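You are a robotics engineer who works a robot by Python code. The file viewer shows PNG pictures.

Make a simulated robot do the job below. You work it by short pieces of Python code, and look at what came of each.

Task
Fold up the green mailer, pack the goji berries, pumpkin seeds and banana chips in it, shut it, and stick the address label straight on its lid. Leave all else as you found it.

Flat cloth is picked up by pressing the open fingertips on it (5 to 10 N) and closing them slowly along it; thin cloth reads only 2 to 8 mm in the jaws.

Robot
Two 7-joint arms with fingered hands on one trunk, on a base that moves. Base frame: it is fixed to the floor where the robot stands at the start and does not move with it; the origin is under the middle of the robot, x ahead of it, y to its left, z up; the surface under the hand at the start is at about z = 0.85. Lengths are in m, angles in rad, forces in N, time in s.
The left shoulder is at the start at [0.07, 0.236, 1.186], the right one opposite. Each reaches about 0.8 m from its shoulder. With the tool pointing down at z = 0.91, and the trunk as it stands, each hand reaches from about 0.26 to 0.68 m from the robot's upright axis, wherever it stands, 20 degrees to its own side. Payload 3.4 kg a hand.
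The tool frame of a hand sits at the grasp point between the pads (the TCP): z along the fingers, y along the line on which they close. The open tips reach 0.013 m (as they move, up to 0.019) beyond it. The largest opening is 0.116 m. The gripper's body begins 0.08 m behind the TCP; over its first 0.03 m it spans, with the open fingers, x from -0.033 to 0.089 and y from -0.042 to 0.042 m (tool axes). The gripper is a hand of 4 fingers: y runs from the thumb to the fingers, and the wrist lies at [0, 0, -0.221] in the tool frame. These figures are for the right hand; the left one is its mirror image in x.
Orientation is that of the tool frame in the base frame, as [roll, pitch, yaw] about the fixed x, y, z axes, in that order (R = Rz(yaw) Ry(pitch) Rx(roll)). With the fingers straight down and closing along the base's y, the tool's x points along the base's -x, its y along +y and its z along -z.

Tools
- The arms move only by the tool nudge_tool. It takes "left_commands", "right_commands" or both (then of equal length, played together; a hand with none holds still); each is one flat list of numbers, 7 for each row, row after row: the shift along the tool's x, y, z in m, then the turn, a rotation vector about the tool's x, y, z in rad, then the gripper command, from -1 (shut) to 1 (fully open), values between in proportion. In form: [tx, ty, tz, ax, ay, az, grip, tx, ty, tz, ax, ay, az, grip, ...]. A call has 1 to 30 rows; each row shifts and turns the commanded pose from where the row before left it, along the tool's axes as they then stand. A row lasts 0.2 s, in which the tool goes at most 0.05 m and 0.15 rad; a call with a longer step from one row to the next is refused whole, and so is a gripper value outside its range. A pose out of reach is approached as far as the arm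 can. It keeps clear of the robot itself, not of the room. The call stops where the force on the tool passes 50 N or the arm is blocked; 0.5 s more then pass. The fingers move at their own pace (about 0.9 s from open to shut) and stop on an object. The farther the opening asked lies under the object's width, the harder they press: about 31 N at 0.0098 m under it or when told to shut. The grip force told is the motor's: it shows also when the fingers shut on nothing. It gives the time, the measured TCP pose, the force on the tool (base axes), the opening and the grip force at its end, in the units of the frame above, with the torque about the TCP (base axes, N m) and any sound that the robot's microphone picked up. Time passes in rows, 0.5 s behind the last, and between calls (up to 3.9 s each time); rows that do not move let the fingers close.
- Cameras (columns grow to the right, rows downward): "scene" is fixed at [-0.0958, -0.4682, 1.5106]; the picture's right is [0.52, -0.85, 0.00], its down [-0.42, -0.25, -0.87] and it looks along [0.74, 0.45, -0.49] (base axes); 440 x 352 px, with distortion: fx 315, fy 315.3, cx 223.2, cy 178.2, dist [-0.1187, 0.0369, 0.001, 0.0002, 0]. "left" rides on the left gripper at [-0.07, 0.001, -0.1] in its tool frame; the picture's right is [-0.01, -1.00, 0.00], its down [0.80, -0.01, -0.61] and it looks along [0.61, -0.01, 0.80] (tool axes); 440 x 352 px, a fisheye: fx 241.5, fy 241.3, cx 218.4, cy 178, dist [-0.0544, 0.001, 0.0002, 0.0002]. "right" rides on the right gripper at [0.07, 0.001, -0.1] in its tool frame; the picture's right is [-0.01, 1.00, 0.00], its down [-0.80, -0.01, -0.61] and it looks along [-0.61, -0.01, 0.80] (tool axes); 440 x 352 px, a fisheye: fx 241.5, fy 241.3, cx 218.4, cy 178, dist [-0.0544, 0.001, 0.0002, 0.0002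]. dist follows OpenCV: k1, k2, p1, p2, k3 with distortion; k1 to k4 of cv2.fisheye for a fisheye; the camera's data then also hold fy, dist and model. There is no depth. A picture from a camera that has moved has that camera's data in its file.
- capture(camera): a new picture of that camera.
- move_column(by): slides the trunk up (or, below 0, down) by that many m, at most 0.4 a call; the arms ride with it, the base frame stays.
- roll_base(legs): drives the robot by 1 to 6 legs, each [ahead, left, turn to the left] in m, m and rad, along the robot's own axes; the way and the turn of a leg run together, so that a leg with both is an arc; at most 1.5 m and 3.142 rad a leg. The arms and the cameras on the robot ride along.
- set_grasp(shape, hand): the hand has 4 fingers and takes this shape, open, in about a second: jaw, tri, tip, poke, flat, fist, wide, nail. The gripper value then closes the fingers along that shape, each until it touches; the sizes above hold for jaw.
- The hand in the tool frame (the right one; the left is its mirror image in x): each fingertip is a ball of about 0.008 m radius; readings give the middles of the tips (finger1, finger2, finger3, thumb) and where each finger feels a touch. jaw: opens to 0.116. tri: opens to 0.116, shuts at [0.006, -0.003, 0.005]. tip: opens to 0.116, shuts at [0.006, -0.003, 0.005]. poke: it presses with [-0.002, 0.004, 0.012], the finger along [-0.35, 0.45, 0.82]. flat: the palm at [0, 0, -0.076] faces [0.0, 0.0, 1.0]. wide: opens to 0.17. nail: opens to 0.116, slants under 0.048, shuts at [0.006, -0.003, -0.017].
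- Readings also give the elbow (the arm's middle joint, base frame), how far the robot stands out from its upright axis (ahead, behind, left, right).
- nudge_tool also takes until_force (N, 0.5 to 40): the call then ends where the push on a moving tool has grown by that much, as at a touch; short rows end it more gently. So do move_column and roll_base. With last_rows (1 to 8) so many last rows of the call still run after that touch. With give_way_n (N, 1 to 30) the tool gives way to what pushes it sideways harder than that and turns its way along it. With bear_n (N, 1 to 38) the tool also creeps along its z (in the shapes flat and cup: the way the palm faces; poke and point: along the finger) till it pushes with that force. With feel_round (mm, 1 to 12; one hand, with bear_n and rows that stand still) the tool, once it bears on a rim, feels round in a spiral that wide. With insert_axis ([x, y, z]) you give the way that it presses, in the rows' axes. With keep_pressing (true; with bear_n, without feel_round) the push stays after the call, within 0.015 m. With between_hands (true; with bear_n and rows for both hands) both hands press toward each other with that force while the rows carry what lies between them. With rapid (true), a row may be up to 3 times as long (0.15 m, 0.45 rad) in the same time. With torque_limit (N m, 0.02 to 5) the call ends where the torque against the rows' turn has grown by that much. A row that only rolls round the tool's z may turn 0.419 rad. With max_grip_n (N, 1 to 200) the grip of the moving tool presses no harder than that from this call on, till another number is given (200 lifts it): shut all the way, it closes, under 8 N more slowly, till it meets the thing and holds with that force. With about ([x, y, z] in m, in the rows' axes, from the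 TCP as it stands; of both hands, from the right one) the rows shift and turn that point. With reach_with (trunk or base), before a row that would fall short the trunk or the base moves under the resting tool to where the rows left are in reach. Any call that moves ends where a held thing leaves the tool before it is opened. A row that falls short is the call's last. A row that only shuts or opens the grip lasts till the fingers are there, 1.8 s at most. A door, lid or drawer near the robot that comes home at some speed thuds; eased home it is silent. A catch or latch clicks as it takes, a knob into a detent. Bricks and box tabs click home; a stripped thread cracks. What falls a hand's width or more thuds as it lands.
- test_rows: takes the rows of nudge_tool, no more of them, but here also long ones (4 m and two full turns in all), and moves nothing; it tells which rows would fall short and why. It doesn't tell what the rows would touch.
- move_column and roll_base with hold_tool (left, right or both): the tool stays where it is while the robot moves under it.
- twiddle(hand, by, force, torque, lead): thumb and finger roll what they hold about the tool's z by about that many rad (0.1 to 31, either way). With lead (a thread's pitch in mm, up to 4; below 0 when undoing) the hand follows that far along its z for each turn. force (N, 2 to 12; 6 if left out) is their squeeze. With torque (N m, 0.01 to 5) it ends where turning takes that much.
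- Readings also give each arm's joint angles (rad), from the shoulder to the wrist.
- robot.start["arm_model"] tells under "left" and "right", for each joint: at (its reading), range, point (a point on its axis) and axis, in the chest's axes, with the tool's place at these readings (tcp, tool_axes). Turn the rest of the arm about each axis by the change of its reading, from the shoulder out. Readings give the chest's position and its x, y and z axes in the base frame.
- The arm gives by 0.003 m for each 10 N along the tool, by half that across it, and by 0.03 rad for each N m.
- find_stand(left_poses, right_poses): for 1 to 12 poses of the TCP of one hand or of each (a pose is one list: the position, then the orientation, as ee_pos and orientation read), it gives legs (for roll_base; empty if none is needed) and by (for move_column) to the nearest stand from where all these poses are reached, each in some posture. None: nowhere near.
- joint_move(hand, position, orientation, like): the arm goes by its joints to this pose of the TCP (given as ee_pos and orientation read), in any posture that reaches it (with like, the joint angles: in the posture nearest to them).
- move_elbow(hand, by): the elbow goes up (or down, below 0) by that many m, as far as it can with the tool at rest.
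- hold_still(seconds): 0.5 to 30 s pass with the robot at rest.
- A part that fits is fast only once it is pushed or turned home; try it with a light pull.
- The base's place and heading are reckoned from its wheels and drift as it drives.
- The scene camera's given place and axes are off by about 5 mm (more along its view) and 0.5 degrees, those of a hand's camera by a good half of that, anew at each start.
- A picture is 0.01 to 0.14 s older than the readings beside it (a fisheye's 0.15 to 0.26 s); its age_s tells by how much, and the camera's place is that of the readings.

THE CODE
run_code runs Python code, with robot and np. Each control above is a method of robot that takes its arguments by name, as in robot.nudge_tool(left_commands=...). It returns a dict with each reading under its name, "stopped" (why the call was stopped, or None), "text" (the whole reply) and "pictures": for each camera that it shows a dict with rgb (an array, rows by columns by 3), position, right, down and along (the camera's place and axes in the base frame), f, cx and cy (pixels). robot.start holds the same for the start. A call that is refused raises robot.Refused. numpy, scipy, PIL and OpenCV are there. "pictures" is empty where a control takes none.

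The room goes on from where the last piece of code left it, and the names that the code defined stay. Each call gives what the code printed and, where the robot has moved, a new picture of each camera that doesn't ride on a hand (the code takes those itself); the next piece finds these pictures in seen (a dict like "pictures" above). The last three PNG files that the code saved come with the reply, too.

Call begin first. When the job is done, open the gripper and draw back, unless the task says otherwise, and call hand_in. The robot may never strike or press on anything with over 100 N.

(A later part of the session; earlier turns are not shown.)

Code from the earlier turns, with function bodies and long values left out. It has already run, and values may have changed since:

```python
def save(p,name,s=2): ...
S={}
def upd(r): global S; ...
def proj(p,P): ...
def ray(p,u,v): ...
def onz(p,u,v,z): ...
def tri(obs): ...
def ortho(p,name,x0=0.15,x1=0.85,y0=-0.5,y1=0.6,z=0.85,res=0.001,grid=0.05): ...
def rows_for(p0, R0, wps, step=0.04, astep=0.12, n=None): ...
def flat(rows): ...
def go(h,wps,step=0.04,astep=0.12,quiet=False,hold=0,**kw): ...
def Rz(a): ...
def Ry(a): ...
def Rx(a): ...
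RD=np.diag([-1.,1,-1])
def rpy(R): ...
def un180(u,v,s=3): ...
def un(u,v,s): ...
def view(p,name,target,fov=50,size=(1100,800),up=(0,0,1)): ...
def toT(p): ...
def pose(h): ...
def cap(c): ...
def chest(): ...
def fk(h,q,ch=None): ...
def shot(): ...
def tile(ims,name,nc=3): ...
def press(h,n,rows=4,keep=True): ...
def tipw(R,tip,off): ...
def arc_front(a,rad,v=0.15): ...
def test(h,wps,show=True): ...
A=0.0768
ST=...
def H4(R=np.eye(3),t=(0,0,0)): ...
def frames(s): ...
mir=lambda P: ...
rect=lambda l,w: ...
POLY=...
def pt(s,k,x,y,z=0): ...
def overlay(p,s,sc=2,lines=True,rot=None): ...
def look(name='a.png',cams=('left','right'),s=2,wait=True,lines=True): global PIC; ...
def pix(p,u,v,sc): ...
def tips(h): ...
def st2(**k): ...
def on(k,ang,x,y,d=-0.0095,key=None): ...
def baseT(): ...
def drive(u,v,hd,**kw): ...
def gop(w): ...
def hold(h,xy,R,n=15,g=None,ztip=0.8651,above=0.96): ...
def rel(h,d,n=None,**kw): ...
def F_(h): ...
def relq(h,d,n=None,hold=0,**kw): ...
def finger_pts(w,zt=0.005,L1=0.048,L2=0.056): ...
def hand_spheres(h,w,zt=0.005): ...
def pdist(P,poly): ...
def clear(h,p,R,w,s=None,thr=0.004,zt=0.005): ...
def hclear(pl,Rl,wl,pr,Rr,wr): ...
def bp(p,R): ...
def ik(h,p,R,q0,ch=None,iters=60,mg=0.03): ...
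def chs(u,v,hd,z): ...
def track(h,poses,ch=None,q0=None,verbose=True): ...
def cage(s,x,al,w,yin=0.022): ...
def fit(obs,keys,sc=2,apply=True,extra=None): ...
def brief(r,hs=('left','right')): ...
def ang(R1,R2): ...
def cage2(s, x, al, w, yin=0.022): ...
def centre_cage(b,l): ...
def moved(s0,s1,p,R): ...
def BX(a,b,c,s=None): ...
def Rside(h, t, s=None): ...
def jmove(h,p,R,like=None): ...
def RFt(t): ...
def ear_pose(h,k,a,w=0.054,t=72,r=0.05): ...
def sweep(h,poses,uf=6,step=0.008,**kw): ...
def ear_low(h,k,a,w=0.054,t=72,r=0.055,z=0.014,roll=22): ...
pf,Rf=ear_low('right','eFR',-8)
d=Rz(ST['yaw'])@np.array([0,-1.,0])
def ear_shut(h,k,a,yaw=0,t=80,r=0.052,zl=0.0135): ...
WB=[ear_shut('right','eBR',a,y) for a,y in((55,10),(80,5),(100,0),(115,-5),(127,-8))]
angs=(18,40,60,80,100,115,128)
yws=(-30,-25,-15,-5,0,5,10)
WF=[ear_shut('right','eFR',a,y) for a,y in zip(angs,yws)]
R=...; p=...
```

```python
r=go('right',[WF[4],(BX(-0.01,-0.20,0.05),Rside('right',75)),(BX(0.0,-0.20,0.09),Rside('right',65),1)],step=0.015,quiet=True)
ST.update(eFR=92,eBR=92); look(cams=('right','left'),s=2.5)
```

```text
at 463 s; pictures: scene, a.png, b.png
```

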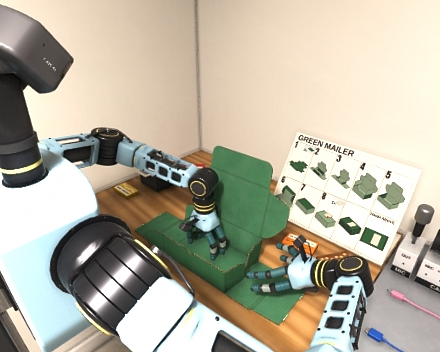

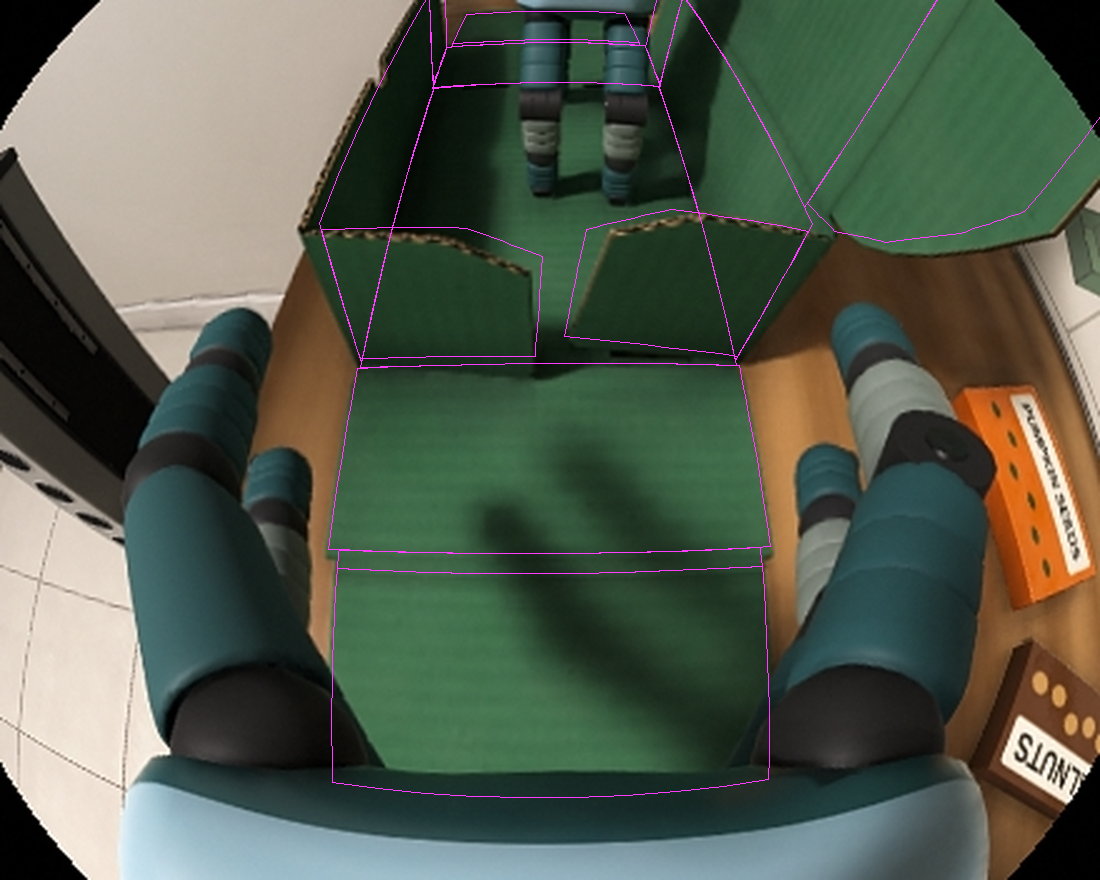

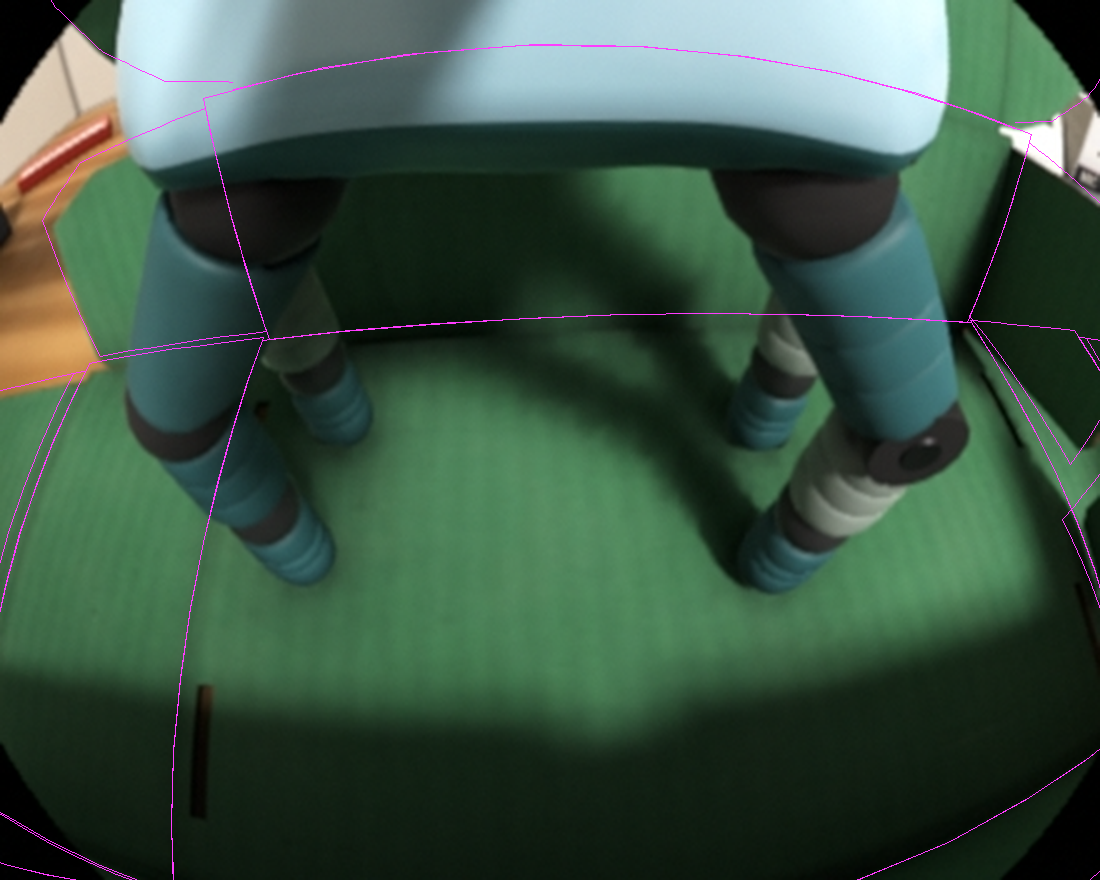

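```python
R_,L_=PIC['right'],PIC['left']
fit([(R_,'sR',.0775,-.078,327,556),(R_,'sR',.0775,.078,773,556),(R_,'F',.0775,.118,303,230),(R_,'eFR',.0715,-.059,530,272),(R_,'eFR',.0715,-.003,531,368),(R_,'eBR',.0715,.059,612,236),(R_,'eBR',.0715,.003,570,340),(R_,'eBR',0,.0745,833,236),(R_,'base',A,-.118,741,362),(R_,'base',-A,-.118,357,364),
 (L_,'base',-.056,.114,199,818),(L_,'base',-.024,.114,205,686),(L_,'eBL',.0715,-.059,56,226)],['u','v','yaw','F','B','eBR','eFR'],2.5)
```

```text
{'u': 0.4825, 'v': 0.0254, 'yaw': 3.5214, 'F': 90.3042, 'B': 77.48, 'eBR': 85.9791, 'eFR': 84.8954} [ 0.7 -0.5 -0.8 -2.8  0.2 -0.5 -0.1 -1.   0.9  1.2  0.6 -1.3 -0.5  1.2 -1.8  0.9 -2.5  0.1  1.2  1.2 -1.1 -1.8 -1.3  1.4  2.4  4.7]
at 463 s; pictures: none, as the robot has not moved
```

```python
RR=Rz(ST['yaw'])@RD
r=go('right',[(BX(0.0,-0.25,0.15),Rside('right',50)),(BX(-0.02,-0.24,0.18),Rz(-40)@Rx(15)@RD,gop(0.09))],step=0.03,astep=0.14,quiet=True)
p,R=pose('left')
r=go('left',[(p+[-0.005,0,0.02],R),(p+[-0.03,0,0.12],R),(BX(-0.03,0.20,0.16),R,gop(0.054))],step=0.025,quiet=True)
Rl=Rside('left',72); print(ang(Rl,pose('left')[1]))
r=go('left',[(BX(-0.03,0.25,0.16),Rx(-40)@Rz(220)@RD),(BX(0,0.27,0.12),Rl)],step=0.03,astep=0.14)
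print(S['left_joint angles'],S['stands out'])
r=go('right',[(BX(-0.02,-0.10,0.15),RR),(BX(0.015,-0.015,0.12),RR)],step=0.03,astep=0.14)
look(cams=('right','left'))
```

```text
113.44612328247442
t=473.3 stop=None
  left pT=[0.4653 0.2986 0.9724] z=[ 0.06 -0.95 -0.31] y=[1.   0.06 0.  ] F=[-0.6 -0.3 -0.4] op=0.0537 gf=0.0 elb=[0.18 0.53 1.18]
[1.14, 1.37, -1.616, 1.534, 2.88, -1.22, -0.4] [0.502, 0.263, 0.559, 0.55]
t=476.7 stop=None
  right pT=[0.4947 0.0116 0.9697] z=[ 0.01 -0.   -1.  ] y=[-0.06  1.   -0.  ] F=[ 1.1 -0.2  0.1] op=0.0920 gf=0.1 elb=[ 0.37 -0.27  1.15]
at 477 s; pictures: scene, a.png, b.png
```

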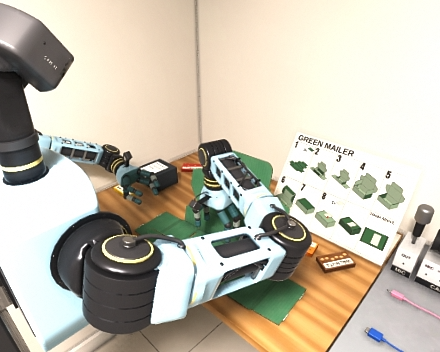

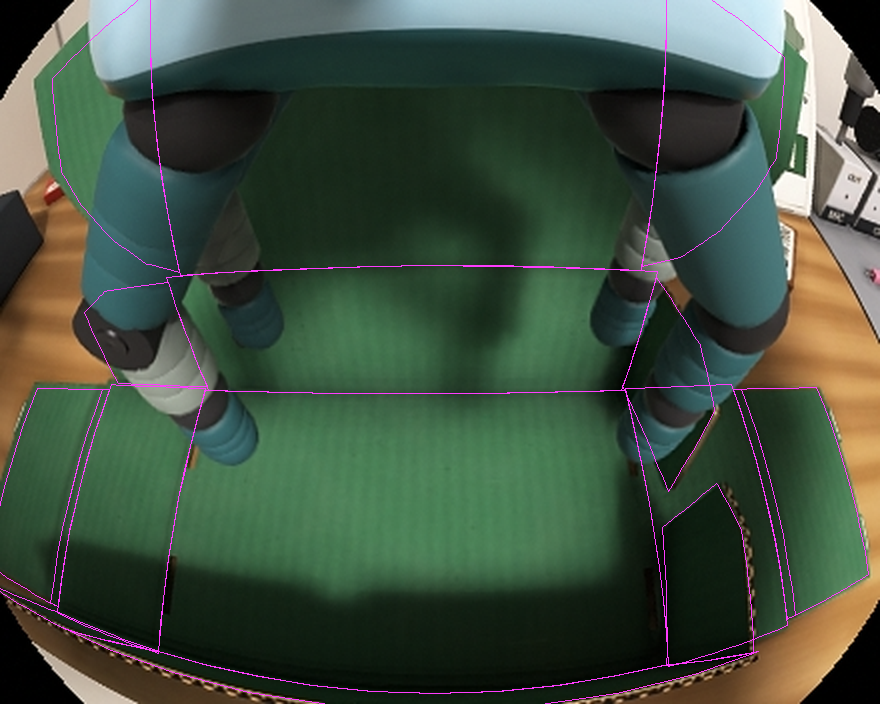

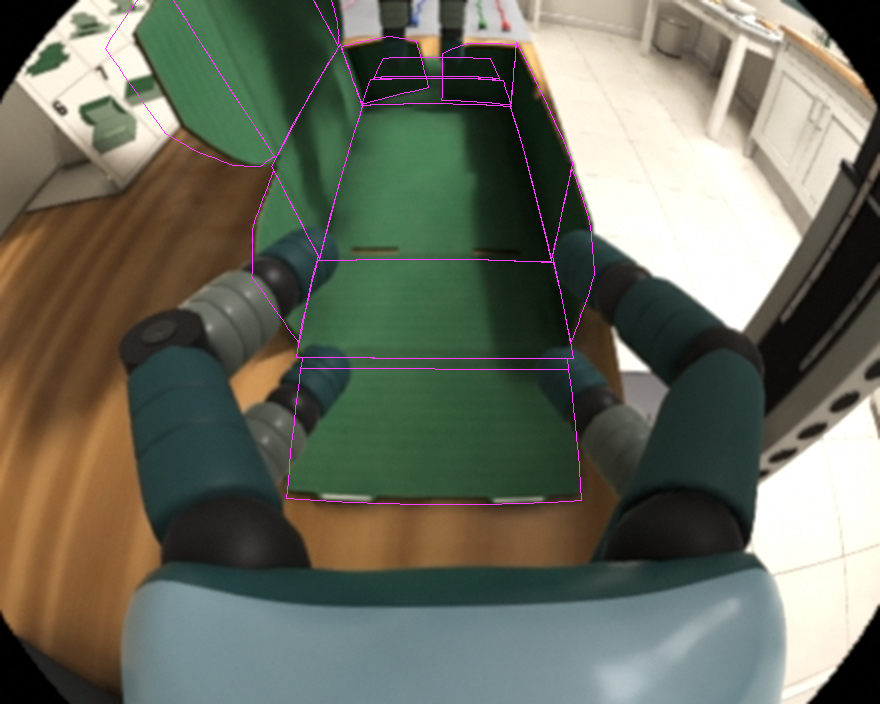

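```python
ST['L']=-2
r=hold('right',BX(0.015,-0.015,0)[:2],RR,22,above=0.93)
r=upd(robot.move_elbow(hand='left',by=-0.09)); brief(r,('left',)); print(S['left_joint angles'])
for k in('eBL','eFL'):
    for a in(-12,20,45,62):
        p,R=ear_low('left',k,a); print(k,a,p,clear('left',p,R,0.054,st2(**{k:a}),thr=0.005))
track('left',[ear_low('left','eBL',-12),ear_low('left','eBL',62),ear_low('left','eFL',-12),ear_low('left','eFL',62)])
```

```text
t=481.7 stop=None
  right pT=[0.4998 0.0105 0.8656] z=[-0.  0. -1.] y=[-0.06  1.    0.  ] F=[ 0.1  0.2 22.4] op=0.0896 gf=0.1 elb=[ 0.35 -0.26  1.1 ]
  | right_touch: [[0.0174, 0.058, 0.0115], [-0.0192, 0.0574, 0.0124], [-0.0189, -0.0584, 0.0119], [0.0197, -0.0583, 0.0123]]
t=483.7 stop=None
  left pT=[0.464  0.2961 0.9733] z=[ 0.06 -0.95 -0.31] y=[1.   0.06 0.  ] F=[1.3 0.2 0.1] op=0.0537 gf=0.1 elb=[0.15 0.5  1.08]
[0.126, 1.077, -0.232, 1.534, 2.347, -1.414, -0.054]
eBL -12 [0.5469 0.1947 0.8978] {'tipo+:eBL': -1, 'fino+:eBL': 0}
eBL 20 [0.5169 0.196  0.8978] {'tipc+:eBL': 3, 'tipo+:eBL': 0}
eBL 45 [0.4958 0.1854 0.8978] {'tipc+:eBL': -2, 'tipo+:eBL': 1}
eBL 62 [0.4848 0.1733 0.8978] {'tipc+:eBL': -6, 'tipo+:eBL': 1}
eFL -12 [0.4003 0.1857 0.8978] {'tipo-:eFL': 0, 'fino-:eFL': 2}
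eFL 20 [0.4307 0.1907 0.8978] {'tipo-:eFL': 0}
eFL 45 [0.4535 0.1828 0.8978] {'tipc-:eFL': 2, 'tipo-:eFL': 0}
eFL 62 [0.4661 0.1721 0.8978] {'tipc-:eFL': -3, 'tipo-:eFL': 0}
   left 0 [ 0.54  0.67 -0.59  1.13  2.12 -1.34  0.28] elb [0.24 0.42 1.04] wr [0.53 0.4  0.97]
   left 0 [ 0.29  0.81 -0.54  1.5   2.15 -1.17  0.34] elb [0.18 0.45 1.03] wr [0.47 0.38 0.97]
   left 0 [-0.13  0.94 -0.29  1.81  2.17 -1.1  -0.46] elb [0.11 0.48 1.05] wr [0.39 0.4  0.97]
   left 0 [ 0.18  0.8  -0.43  1.58  2.08 -1.18 -0.39] elb [0.16 0.45 1.02] wr [0.45 0.38 0.97]
at 484 s; pictures: scene
```

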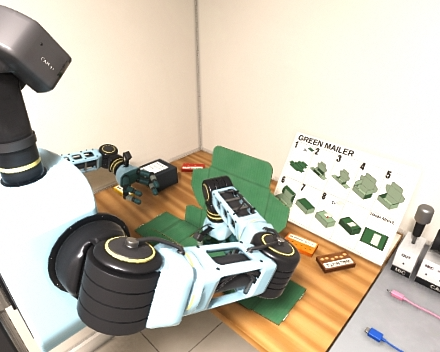

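```python
def ear_low(h,k,a,w=0.054,t=72,r=0.055,z=0.014,roll=22,yaw=0):
    sy=1 if k[1]=='B' else -1; sx=1 if h=='right' else -1
    R=Rz(yaw)@Rside(h,t)@Rz(roll*sy*sx)
    ysg=np.sign(POLY[k][2][1]); s=st2(**{k:a})
    tip=pt(s,k,r,ysg*z,-0.0095); tip[2]=0.853+z; p=tip-R@np.array([-sx*0.019,sy*(w/2+0.008),0.005])
    return p,R
def boxd(P,lo,hi): return float(np.linalg.norm(np.maximum(0,np.maximum(np.array(lo)-P,P-np.array(hi))),axis=-1).min())
def blockclear(h,p,R,w):
    sp=np.concatenate(list(hand_spheres(h,w).values())); C=sp[:,:3]@R.T+p
    return round(min(boxd(c[None],[0.55,0.44,0.85],[0.71,0.58,0.922])-r for c,r in zip(C,sp[:,3])),3)
WB=[ear_low('left','eBL',a,yaw=y,roll=28) for a,y in((-14,14),(15,12),(35,8),(50,4),(64,0))]
pre=(WB[0][0]+[0,0.04,0],WB[0][1])
for w,a in zip([pre]+WB,(0,0,15,35,50,64)): print(blockclear('left',*w,0.054),clear('left',*w,0.054,st2(eBL=a)))
r=go('left',[(pre[0]+[-0.03,0.01,0.04],pre[1]),pre],step=0.015)
look(cams=('left',))
```

```text
0.024 {}
0.039 {}
0.051 {'tipo+:eBL': 0}
0.055 {'tipo+:eBL': 1}
0.055 {'tipc+:eBL': 1, 'tipo+:eBL': 1}
0.055 {'tipc+:eBL': -4, 'tipo+:eBL': 1}
t=487.1 stop=None
  left pT=[0.5548 0.2301 0.8988] z=[ 0.29 -0.91 -0.31] y=[ 0.8   0.4  -0.45] F=[-1.  -0.3  0.1] op=0.0537 gf=0.0 elb=[0.19 0.45 1.04]
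at 488 s; pictures: scene, a.png
```

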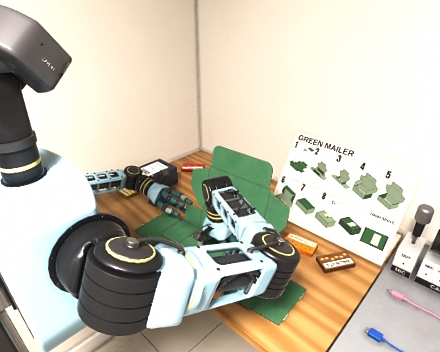

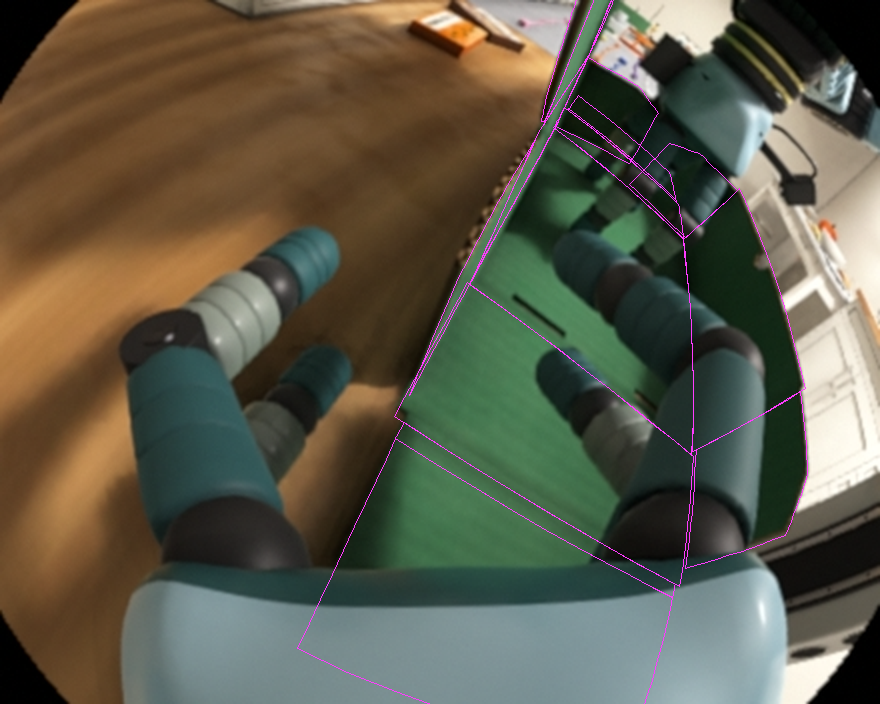

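```python
ok=sweep('left',WB,uf=4.5)
overlay(cap('left'),st2(eBL=66)).save('b.png')
if ok:
    ST.update(eBL=32)
    p,R=pose('left'); dl=Rz(ST['yaw'])@np.array([0,1.,0])
    WF=[ear_low('left','eFL',a) for a in(-14,15,30,45,62)]
    r=go('left',[(p+0.06*dl+[-0.01,0,0.003],R),(WF[0][0]+0.05*dl+[0.03,0,0],Rside('left',72)),(WF[0][0]+0.045*dl,WF[0][1])],step=0.015)
    look(cams=('left',))
```

```text
left [0.5552 0.1849 0.9005] [-0.9 -0.5  1.1] op 0.0537 None  []
   left [0.5261 0.1951 0.8992] [1.  0.7 0.9] op 0.0541 [None, [0.0211, 0.0289, 0.0034], None, None]  []
   left [0.5084 0.1871 0.9007] [ 1.   0.8 -0.5] op 0.0536 [None, [0.0207, 0.0283, 0.0067], None, None]  []
   left [0.4976 0.1788 0.9   ] [ 1.   1.1 -0.4] op 0.0538 [None, [0.0192, 0.03, 0.009], None, None]  []
   left [0.4859 0.1714 0.9003] [0.3 1.4 0.3] op 0.0535 [[-0.0188, 0.0314, 0.011], None, None, None]  []
t=500.0 stop=None
  left pT=[0.3957 0.2284 0.8975] z=[ 0.06 -0.95 -0.31] y=[ 0.93 -0.06  0.35] F=[ 0.6  0.6 -0.1] op=0.0537 gf=0.1 elb=[0.1  0.49 1.06]
at 500 s; pictures: scene, b.png, a.png
```

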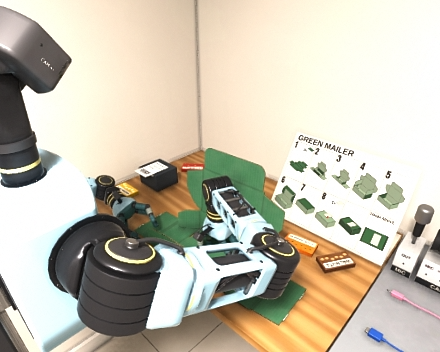

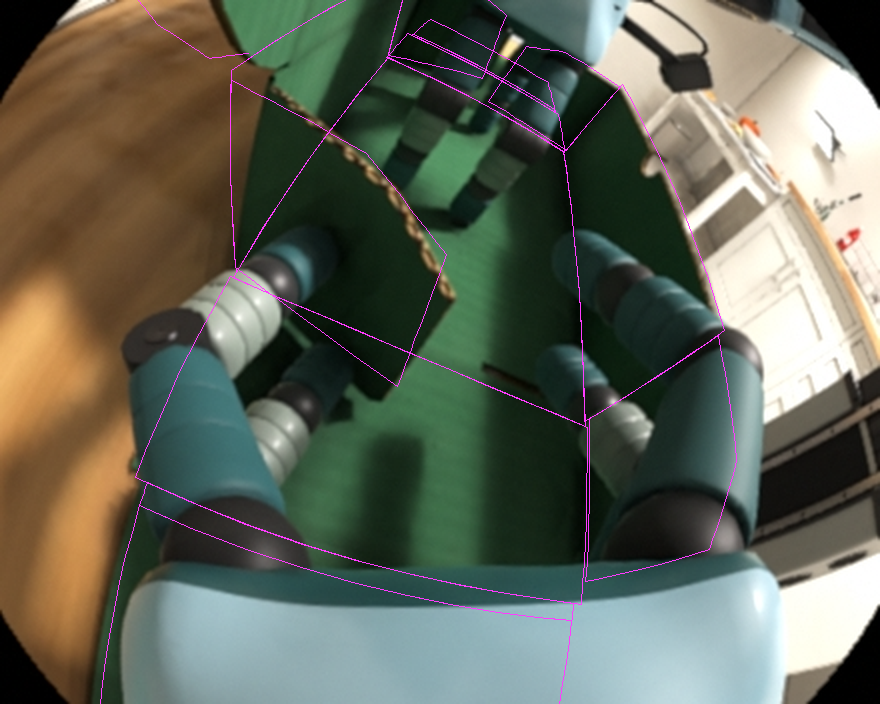

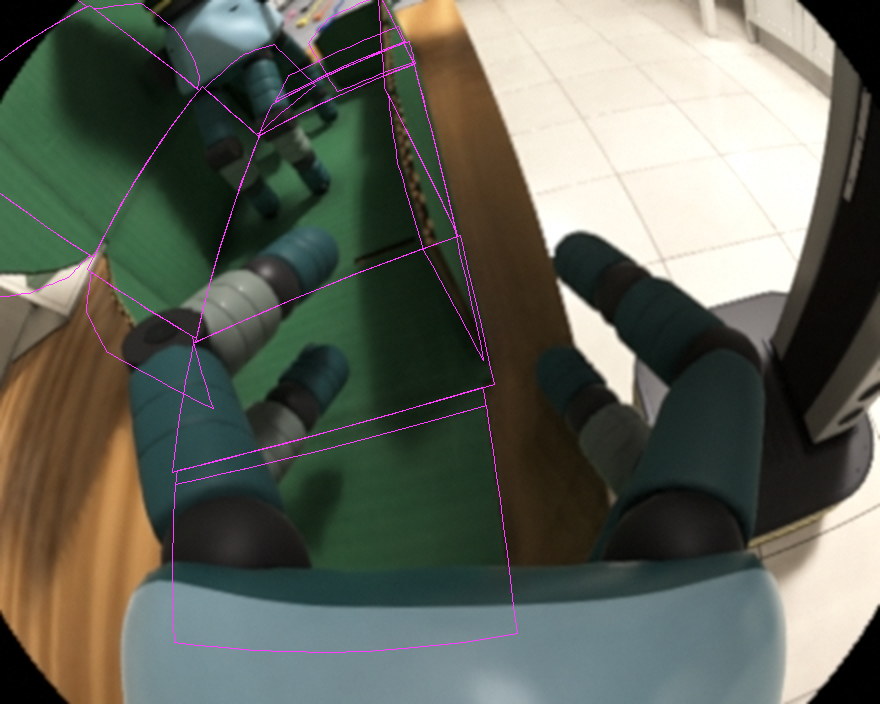

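```python
ST['B']=86
ok=sweep('left',WF,uf=4.5)
if ok:
    ST.update(eFL=29); p,R=pose('left')
    r=go('left',[(p+0.065*dl+[-0.01,0,0.003],R)],step=0.015,quiet=True)
    angs=(18,40,60,80,100,115,131); yws=(28,22,14,5,0,-5,-10)
    WF=[ear_shut('left','eFL',a,y) for a,y in zip(angs,yws)]
    for (p,R),a in zip(WF,angs): print(a,p,clear('left',p,R,0,st2(eFL=a)))
    r=go('left',[(WF[0][0]+0.035*dl+[-0.01,0,0.0],WF[0][1],-1)],step=0.015,hold=4)
    look(cams=('left',))
```

```text
left [0.3968 0.1858 0.8997] [0.  0.4 0.2] op 0.0537 None  []
   left [0.4259 0.192  0.8952] [-1.2  0.5 -0.1] op 0.054 [None, None, [0.0215, -0.0298, 0.0061], None]  []
   left [0.4406 0.1869 0.8983] [-0.8  0.3 -1.2] op 0.0541 [None, None, [0.0204, -0.0298, 0.0077], None]  []
   left [0.4547 0.1823 0.8981] [-2.4  0.7  0.6] op 0.0539 [None, None, [0.0186, -0.0289, 0.0089], None]  []
   left [0.4666 0.1755 0.8982] [-0.5  2.   0.5] op 0.0544 [None, None, None, [-0.0189, -0.0315, 0.0098]]  []
18 [0.3925 0.1997 0.8861] {'tipc+:eFL': 0, 'finc+:eFL': 2}
40 [0.4153 0.1957 0.8861] {'tipc+:eFL': 0}
60 [0.4333 0.1846 0.8861] {'tipc+:eFL': 0}
80 [0.4457 0.169  0.8861] {'tipc+:eFL': 0, 'tipc-:eFL': 2}
100 [0.4512 0.1512 0.8861] {'tipc+:eFL': 2, 'tipc-:eFL': 0}
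115 [0.452  0.1393 0.8861] {'tipc-:eFL': 0}
131 [0.4492 0.1257 0.8861] {'tipc-:eFL': 0}
t=512.7 stop=None
  left pT=[0.3791 0.234  0.8869] z=[ 0.51 -0.84 -0.18] y=[0.86 0.52 0.  ] F=[-0.4  0.4  0.5] op=0.0000 gf=31.3 elb=[-0.    0.47  1.07]
at 513 s; pictures: scene, a.png
```

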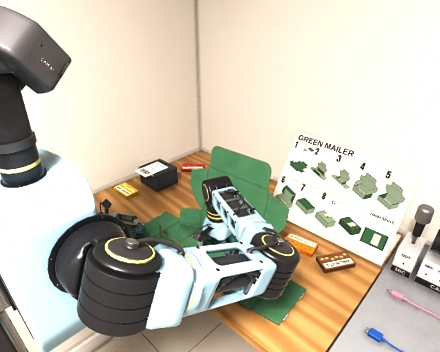

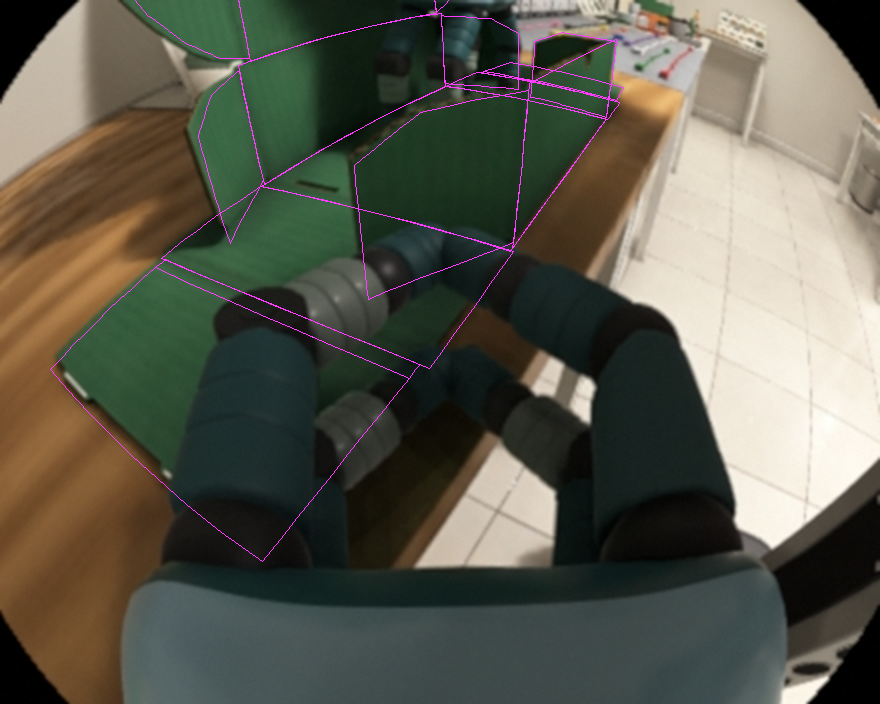

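```python
ST.update(eBL=25,eFL=33)
def yawed(w,y,h,sy,ww=0.054):
    p,R=w; sx=1 if h=='right' else -1; o=np.array([sx*0.019,sy*(ww/2+0.008),0.005]); R2=Rz(y)@R
    return p+R@o-R2@o,R2
WB=[yawed(ear_pose('left','eBL',a),y,'left',1) for a,y in((8,10),(30,8),(55,4),(80,0),(102,0))]
pre=(WB[0][0]+0.04*dl,WB[0][1])
for w,a in zip([pre]+WB,(25,25,30,55,80,102)): print(blockclear('left',*w,0.054),clear('left',*w,0.054,st2(eBL=a)))
r=go('left',[(BX(-0.03,0.225,0.04),Rside('left',75),gop(0.054)),pre],step=0.015)
ok=sweep('left',WB,uf=4.5)
ST.update(eBL=102); look(cams=('left',))
```

```text
0.038 {}
0.042 {}
0.053 {'tipc+:eBL': 0}
0.059 {'tipc+:eBL': 0, 'finc-:eFL': -6, 'fino-:eFL': -5}
0.063 {'tipc+:eBL': 0, 'finc-:eFL': -10, 'fino-:eFL': -7}
0.076 {'tipc+:eBL': 0, 'finc-:eFL': -7, 'fino-:eFL': -10}
t=515.9 stop=None
  left pT=[0.5154 0.2407 0.8886] z=[ 0.22 -0.92 -0.31] y=[ 0.97  0.23 -0.  ] F=[-0.9  0.5  0.2] op=0.0539 gf=0.0 elb=[0.17 0.46 1.04]
   left [0.5174 0.2016 0.8878] [ 0.2 -0.2 -0.4] op 0.0539 None  []
   left [0.4995 0.1981 0.8904] [ 0.1  0.1 -0.2] op 0.0542 None  []
   left [0.482  0.1884 0.8911] [0.8 0.9 0.6] op 0.0543 [[-0.021, 0.0304, 0.0097], None, None, [-0.0132, -0.053, -0.0255]]  []
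   left [0.4729 0.1741 0.8911] [0.  1.8 1.1] op 0.0538 [[-0.0233, 0.038, 0.0138], None, [0.0181, -0.0597, -0.0347], None]  []
   left [0.4669 0.1518 0.8943] [-0.1  1.1  0.2] op 0.0539 [[-0.0227, 0.0381, 0.0127], None, [0.0192, -0.0607, -0.0432], None]  []
at 524 s; pictures: scene, a.png
```

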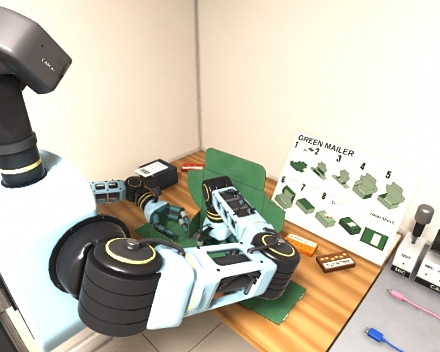

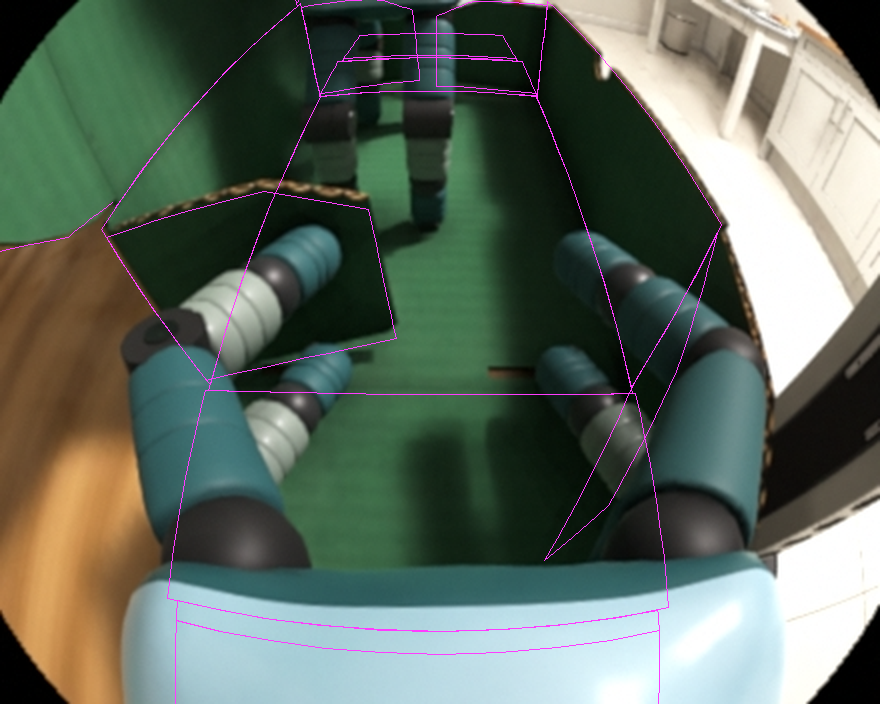

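```python
p,R=pose('left')
r=go('left',[(p+0.085*dl+[0.005,0,0],R)],step=0.012,quiet=True)
ST.update(eBL=68,eFL=25)
angs=(58,80,100,115,132); WB=[ear_shut('left','eBL',a,y) for a,y in zip(angs,(0,0,0,3,8))]
for w,a in zip(WB,angs): print(a,blockclear('left',*w,0),clear('left',*w,0,st2(eBL=a)),hclear(*w,0,*pose('right'),0.09))
r=go('left',[(WB[0][0]+0.035*dl,WB[0][1],-1)],step=0.015,hold=4,quiet=True)
overlay(cap('left'),ST).save('b.png')
ok=sweep('left',WB,uf=4.5)
r=go('left',[WB[2],(BX(0.01,0.22,0.04),Rside('left',78))],step=0.015,quiet=True)
ST.update(eBL=90); look(cams=('left',))
```

```text
58 0.005 {'tipc-:eBL': 0} 0.095
80 0.026 {'tipc+:eBL': 2, 'tipc-:eBL': 0} 0.075
100 0.04 {'tipc+:eBL': 0, 'tipc-:eBL': 2} 0.057
115 0.057 {'tipc+:eBL': 0} 0.046
132 0.079 {'tipc+:eBL': 0, 'tipo+:eBL': 3} 0.032
   left [0.5161 0.1917 0.8866] [-0.   0.1 -0.1] op 0.0 None  []
   left [0.5027 0.1725 0.885 ] [-0.   0.5  0. ] op 0.0 None  []
   left [0.5006 0.1546 0.8846] [ 1.   0.8 -0.8] op 0.0 None  []
   left [0.5041 0.143  0.8872] [-0.8  0.5 -0.3] op 0.0 None  []
   left [0.5069 0.1281 0.8856] [-0.   0.7 -0.9] op 0.0 None  []
at 538 s; pictures: scene, b.png, a.png
```

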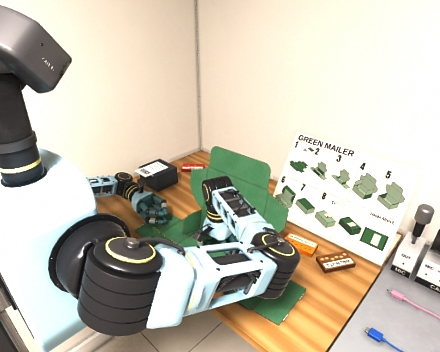

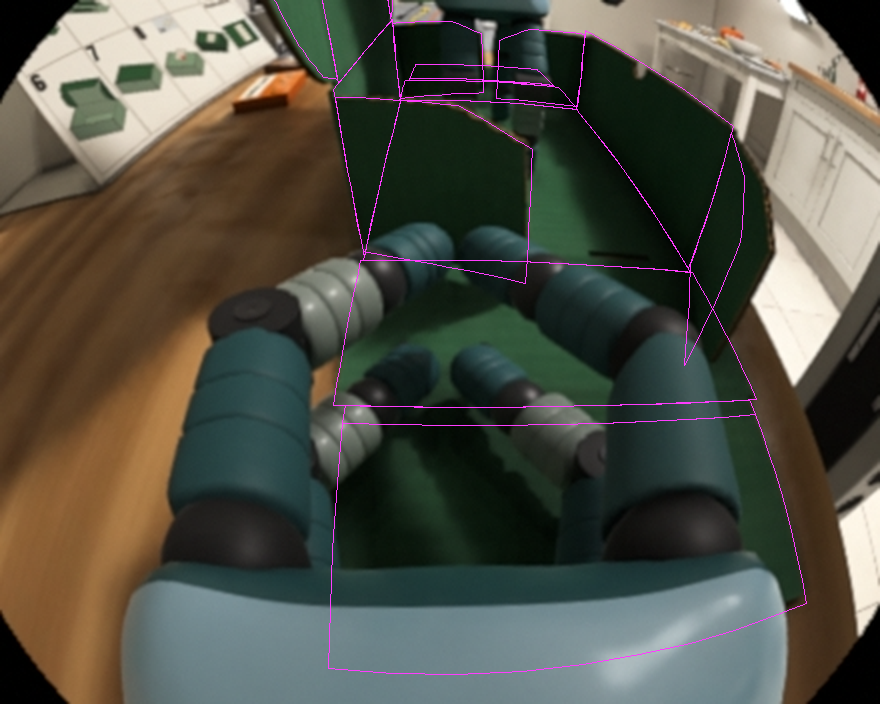

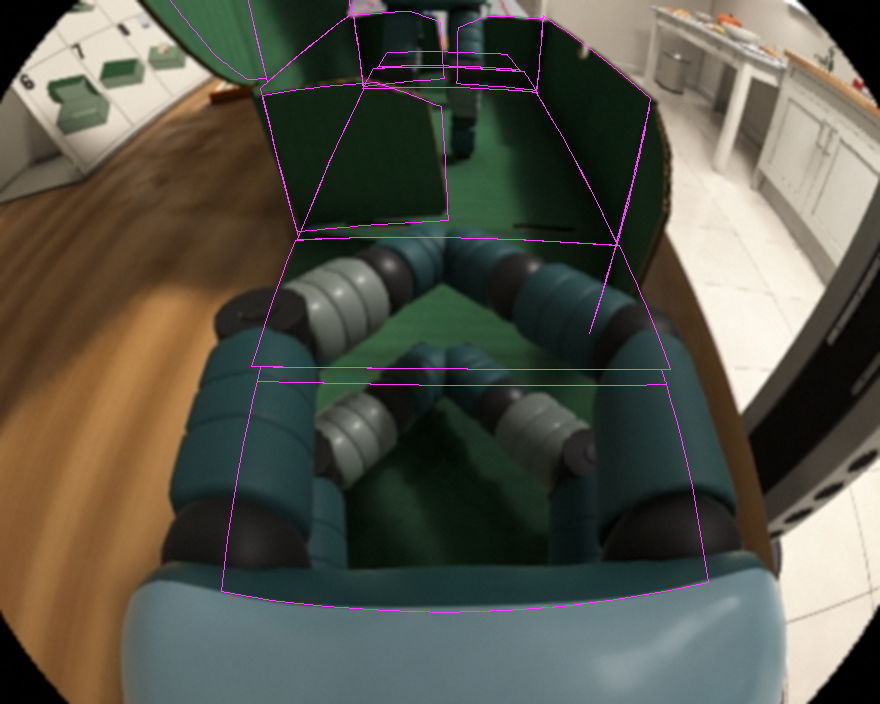

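```python
ST.update(eFL=15,B=84)
WF=[ear_low('left','eFL',a) for a in(-5,20,40,62)]
r=go('left',[(BX(-0.03,0.235,0.045),Rside('left',74),gop(0.054)),(WF[0][0]+0.05*dl,WF[0][1])],step=0.012,hold=2,quiet=True)
ok=sweep('left',WF,uf=4.5)
if ok:
    ST.update(eFL=31); p,R=pose('left')
    r=go('left',[(p+0.065*dl+[-0.01,0,0.003],R)],step=0.015,quiet=True)
    angs=(18,40,60,80,100,115,131); yws=(28,22,14,5,0,-5,-10)
    WF=[ear_shut('left','eFL',a,y) for a,y in zip(angs,yws)]
    r=go('left',[(WF[0][0]+0.035*dl+[-0.01,0,0.0],WF[0][1],-1)],step=0.015,hold=4,quiet=True)
    ok=sweep('left',WF,uf=4.5)
    r=go('left',[WF[4],(BX(-0.02,0.20,0.045),Rside('left',76)),(BX(-0.02,0.20,0.10),Rside('left',62),1)],step=0.015,quiet=True)
ST.update(eFL=88); look(cams=('left','right'),s=2.5)
```

```text
left [0.407  0.1872 0.8979] [ 0.7  0.  -0.3] op 0.0538 None  []
   left [0.4284 0.19   0.8975] [0.6 0.7 0.1] op 0.0538 None  []
   left [0.4507 0.186  0.8965] [ 0.1 -0.5  0.6] op 0.0544 [None, None, [0.0195, -0.0304, 0.0094], None]  []
   left [0.4658 0.1729 0.8992] [-0.6  1.1 -1. ] op 0.0546 [None, None, None, [-0.0185, -0.0318, 0.0097]]  []
   left [0.3943 0.2009 0.8877] [ 0. -1.  0.] op 0.0001 None  []
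   left [0.4153 0.1932 0.8856] [-1.   0.2 -1.4] op 0.0001 None  []
   left [0.4315 0.1855 0.8848] [-0.3  0.3  0.1] op 0.0001 None  []
   left [0.4473 0.1704 0.8858] [ 0.1 -0.7  0.5] op 0.0001 None  []
   left [0.4511 0.1495 0.886 ] [-0.7  1.3  0.5] op 0.0001 None  []
   left [0.4523 0.1389 0.8867] [-0.7  0.6  0.1] op 0.0001 None  []
   left [0.4493 0.1264 0.8855] [-0.7  1.3  0.1] op 0.0001 None  []
at 565 s; pictures: scene, a.png, b.png
```

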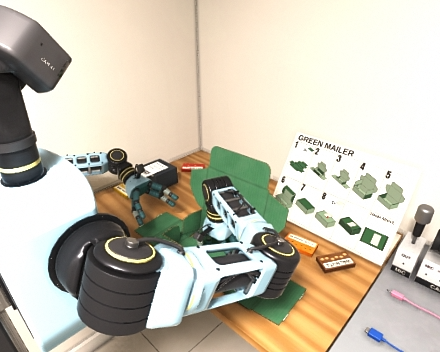

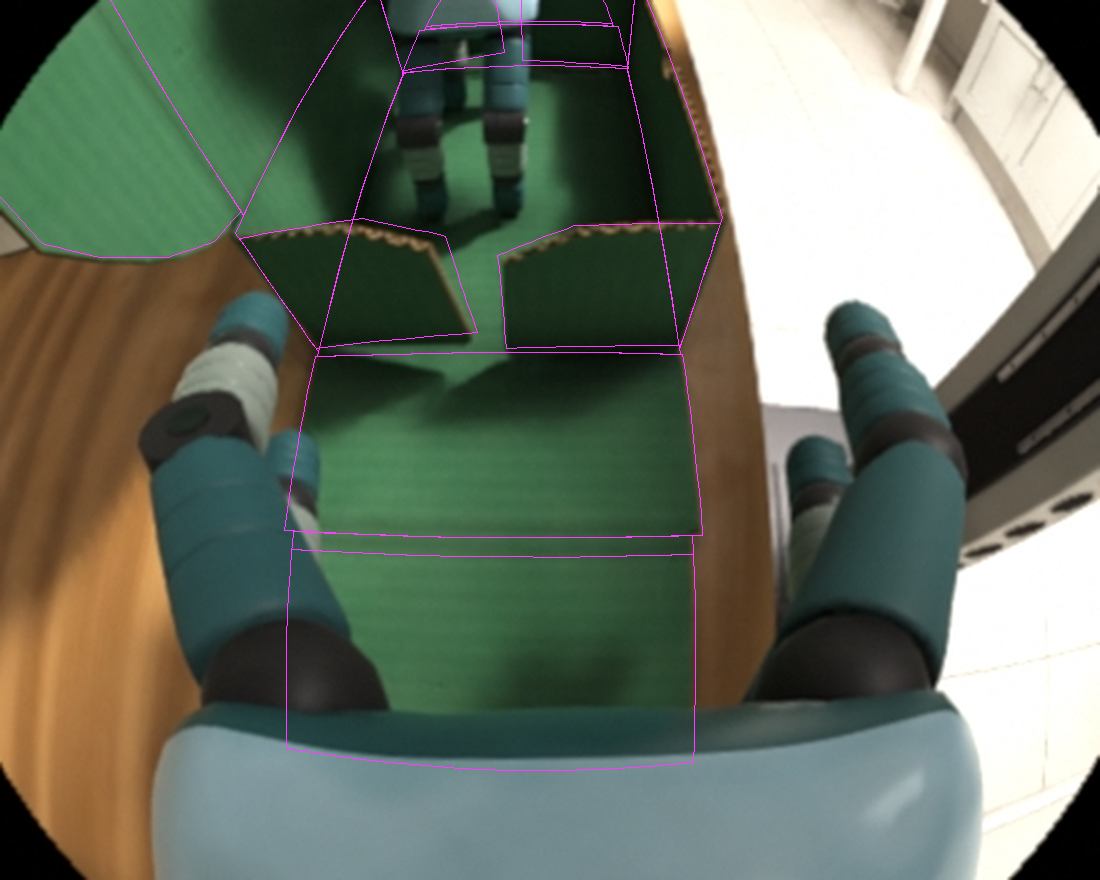

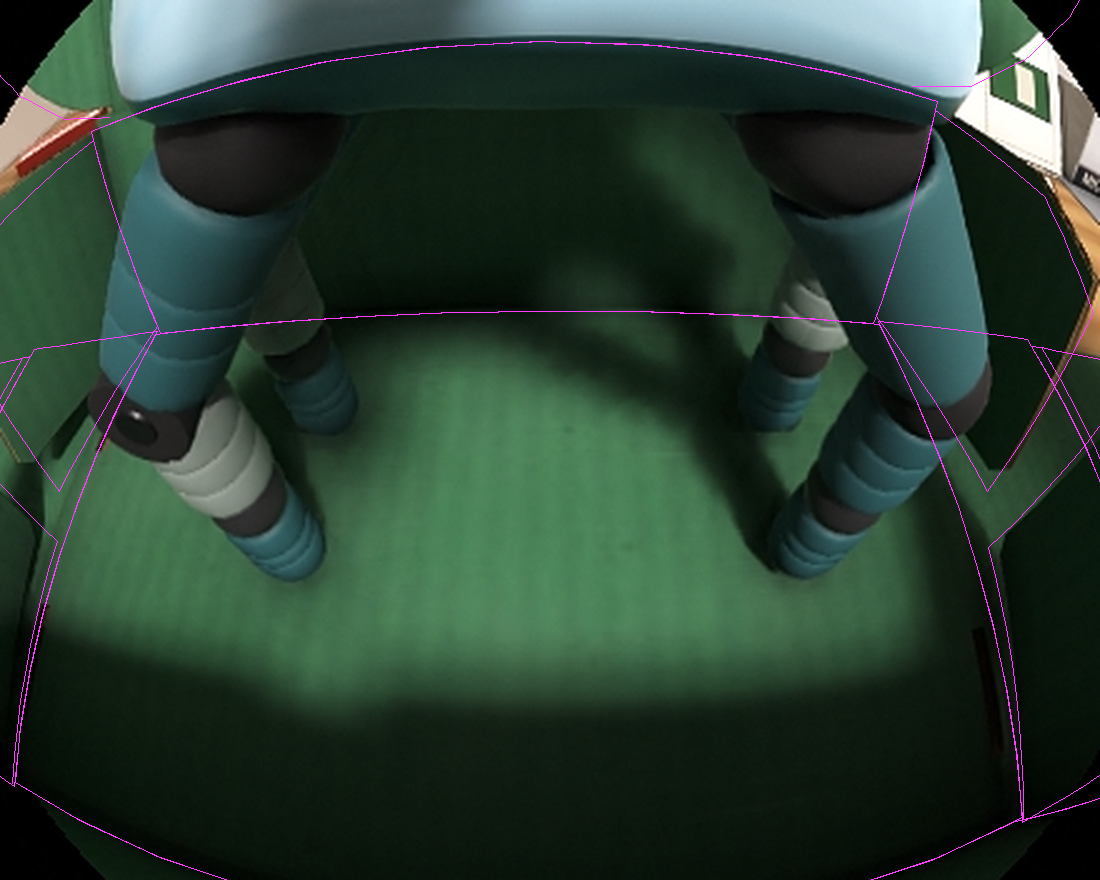

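```python
L_=PIC['left']
print('edge',onz(L_,*pix(L_,765,480,2.5),0.85),onz(L_,*pix(L_,745,270,2.5),0.85))
R_=PIC['right']
fit([(L_,'sL',.0775,.078,700,535),(L_,'F',.0775,-.118,724,220),(L_,'eFL',.0715,.059,503,260),(L_,'eBL',.0715,-.059,430,248),(L_,'eBL',.0715,-.003,470,338),(L_,'B',.0775,.118,235,232),(L_,'base',A,.118,316,352),(L_,'base',-A,.118,682,352),(R_,'base',-.024,-.114,979,629),(R_,'base',-.056,-.114,998,752)],['u','v','F','B','eBL','eFL'],2.5)
r=go('left',[(BX(-0.05,0.27,0.14),Rside('left',55),-1)],quiet=True)
p,R=pose('right')
Rd=Ry(3)@RD
r=go('right',[(p+[0,0,0.008],R)],step=0.004,quiet=True)
tgt=np.array([0.407-A+0.0015+0.008+0.019,0.022,0.873])
r=go('right',[([0.47,0.018,0.873],Rd),(tgt,Rd)],step=0.006,astep=0.03,until_force=5)
r=go('right',[(tgt+[0.02,0,0.01],RD),([0.41,0.022,0.97],RD)],step=0.015,quiet=True)
ST.update(u=0.407,yaw=0)
r=drive(-0.055,0.025,0,hold_tool='both')
look(cams=('right','left'))
```

```text
edge [0.3658 0.1946 0.85  ] [0.3622 0.0873 0.85  ]
{'u': 0.4817, 'v': 0.0249, 'F': 89.9367, 'B': 81.1953, 'eBL': 84.0117, 'eFL': 85.5919} [ 2.  -0.3  0.6 -1.2 -0.6  0.   1.  -1.   2.   1.8 -2.1  0.9  1.8 -0.4 -0.4 -1.4  1.5  1.3  0.1  1.1]
t=574.6 stop=None
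  right pT=[0.3602 0.0237 0.8713] z=[-0.05 -0.   -1.  ] y=[ 0.  1. -0.] F=[0.6 0.1 1.1] op=0.0903 gf=0.1 elb=[ 0.33 -0.28  1.08]
t=580.6 stop=None
  left pT=[0.4183 0.2926 0.9898] z=[ 0.05 -0.82 -0.57] y=[ 1.    0.06 -0.  ] F=[0.6 0.7 0.2] op=0.0001 gf=30.7 elb=[0.1 0.5 1.1]
  right pT=[0.4122 0.0197 0.9666] z=[-0.  0. -1.] y=[0. 1. 0.] F=[-1.   0.6  1.1] op=0.0907 gf=0.1 elb=[ 0.28 -0.26  1.15]
(np.float64(-0.05229626315371863), np.float64(0.02671068812586098), np.float64(0.25436519981812467)) [0.519, 0.263, 0.541, 0.347]
at 581 s; pictures: scene, a.png, b.png
```

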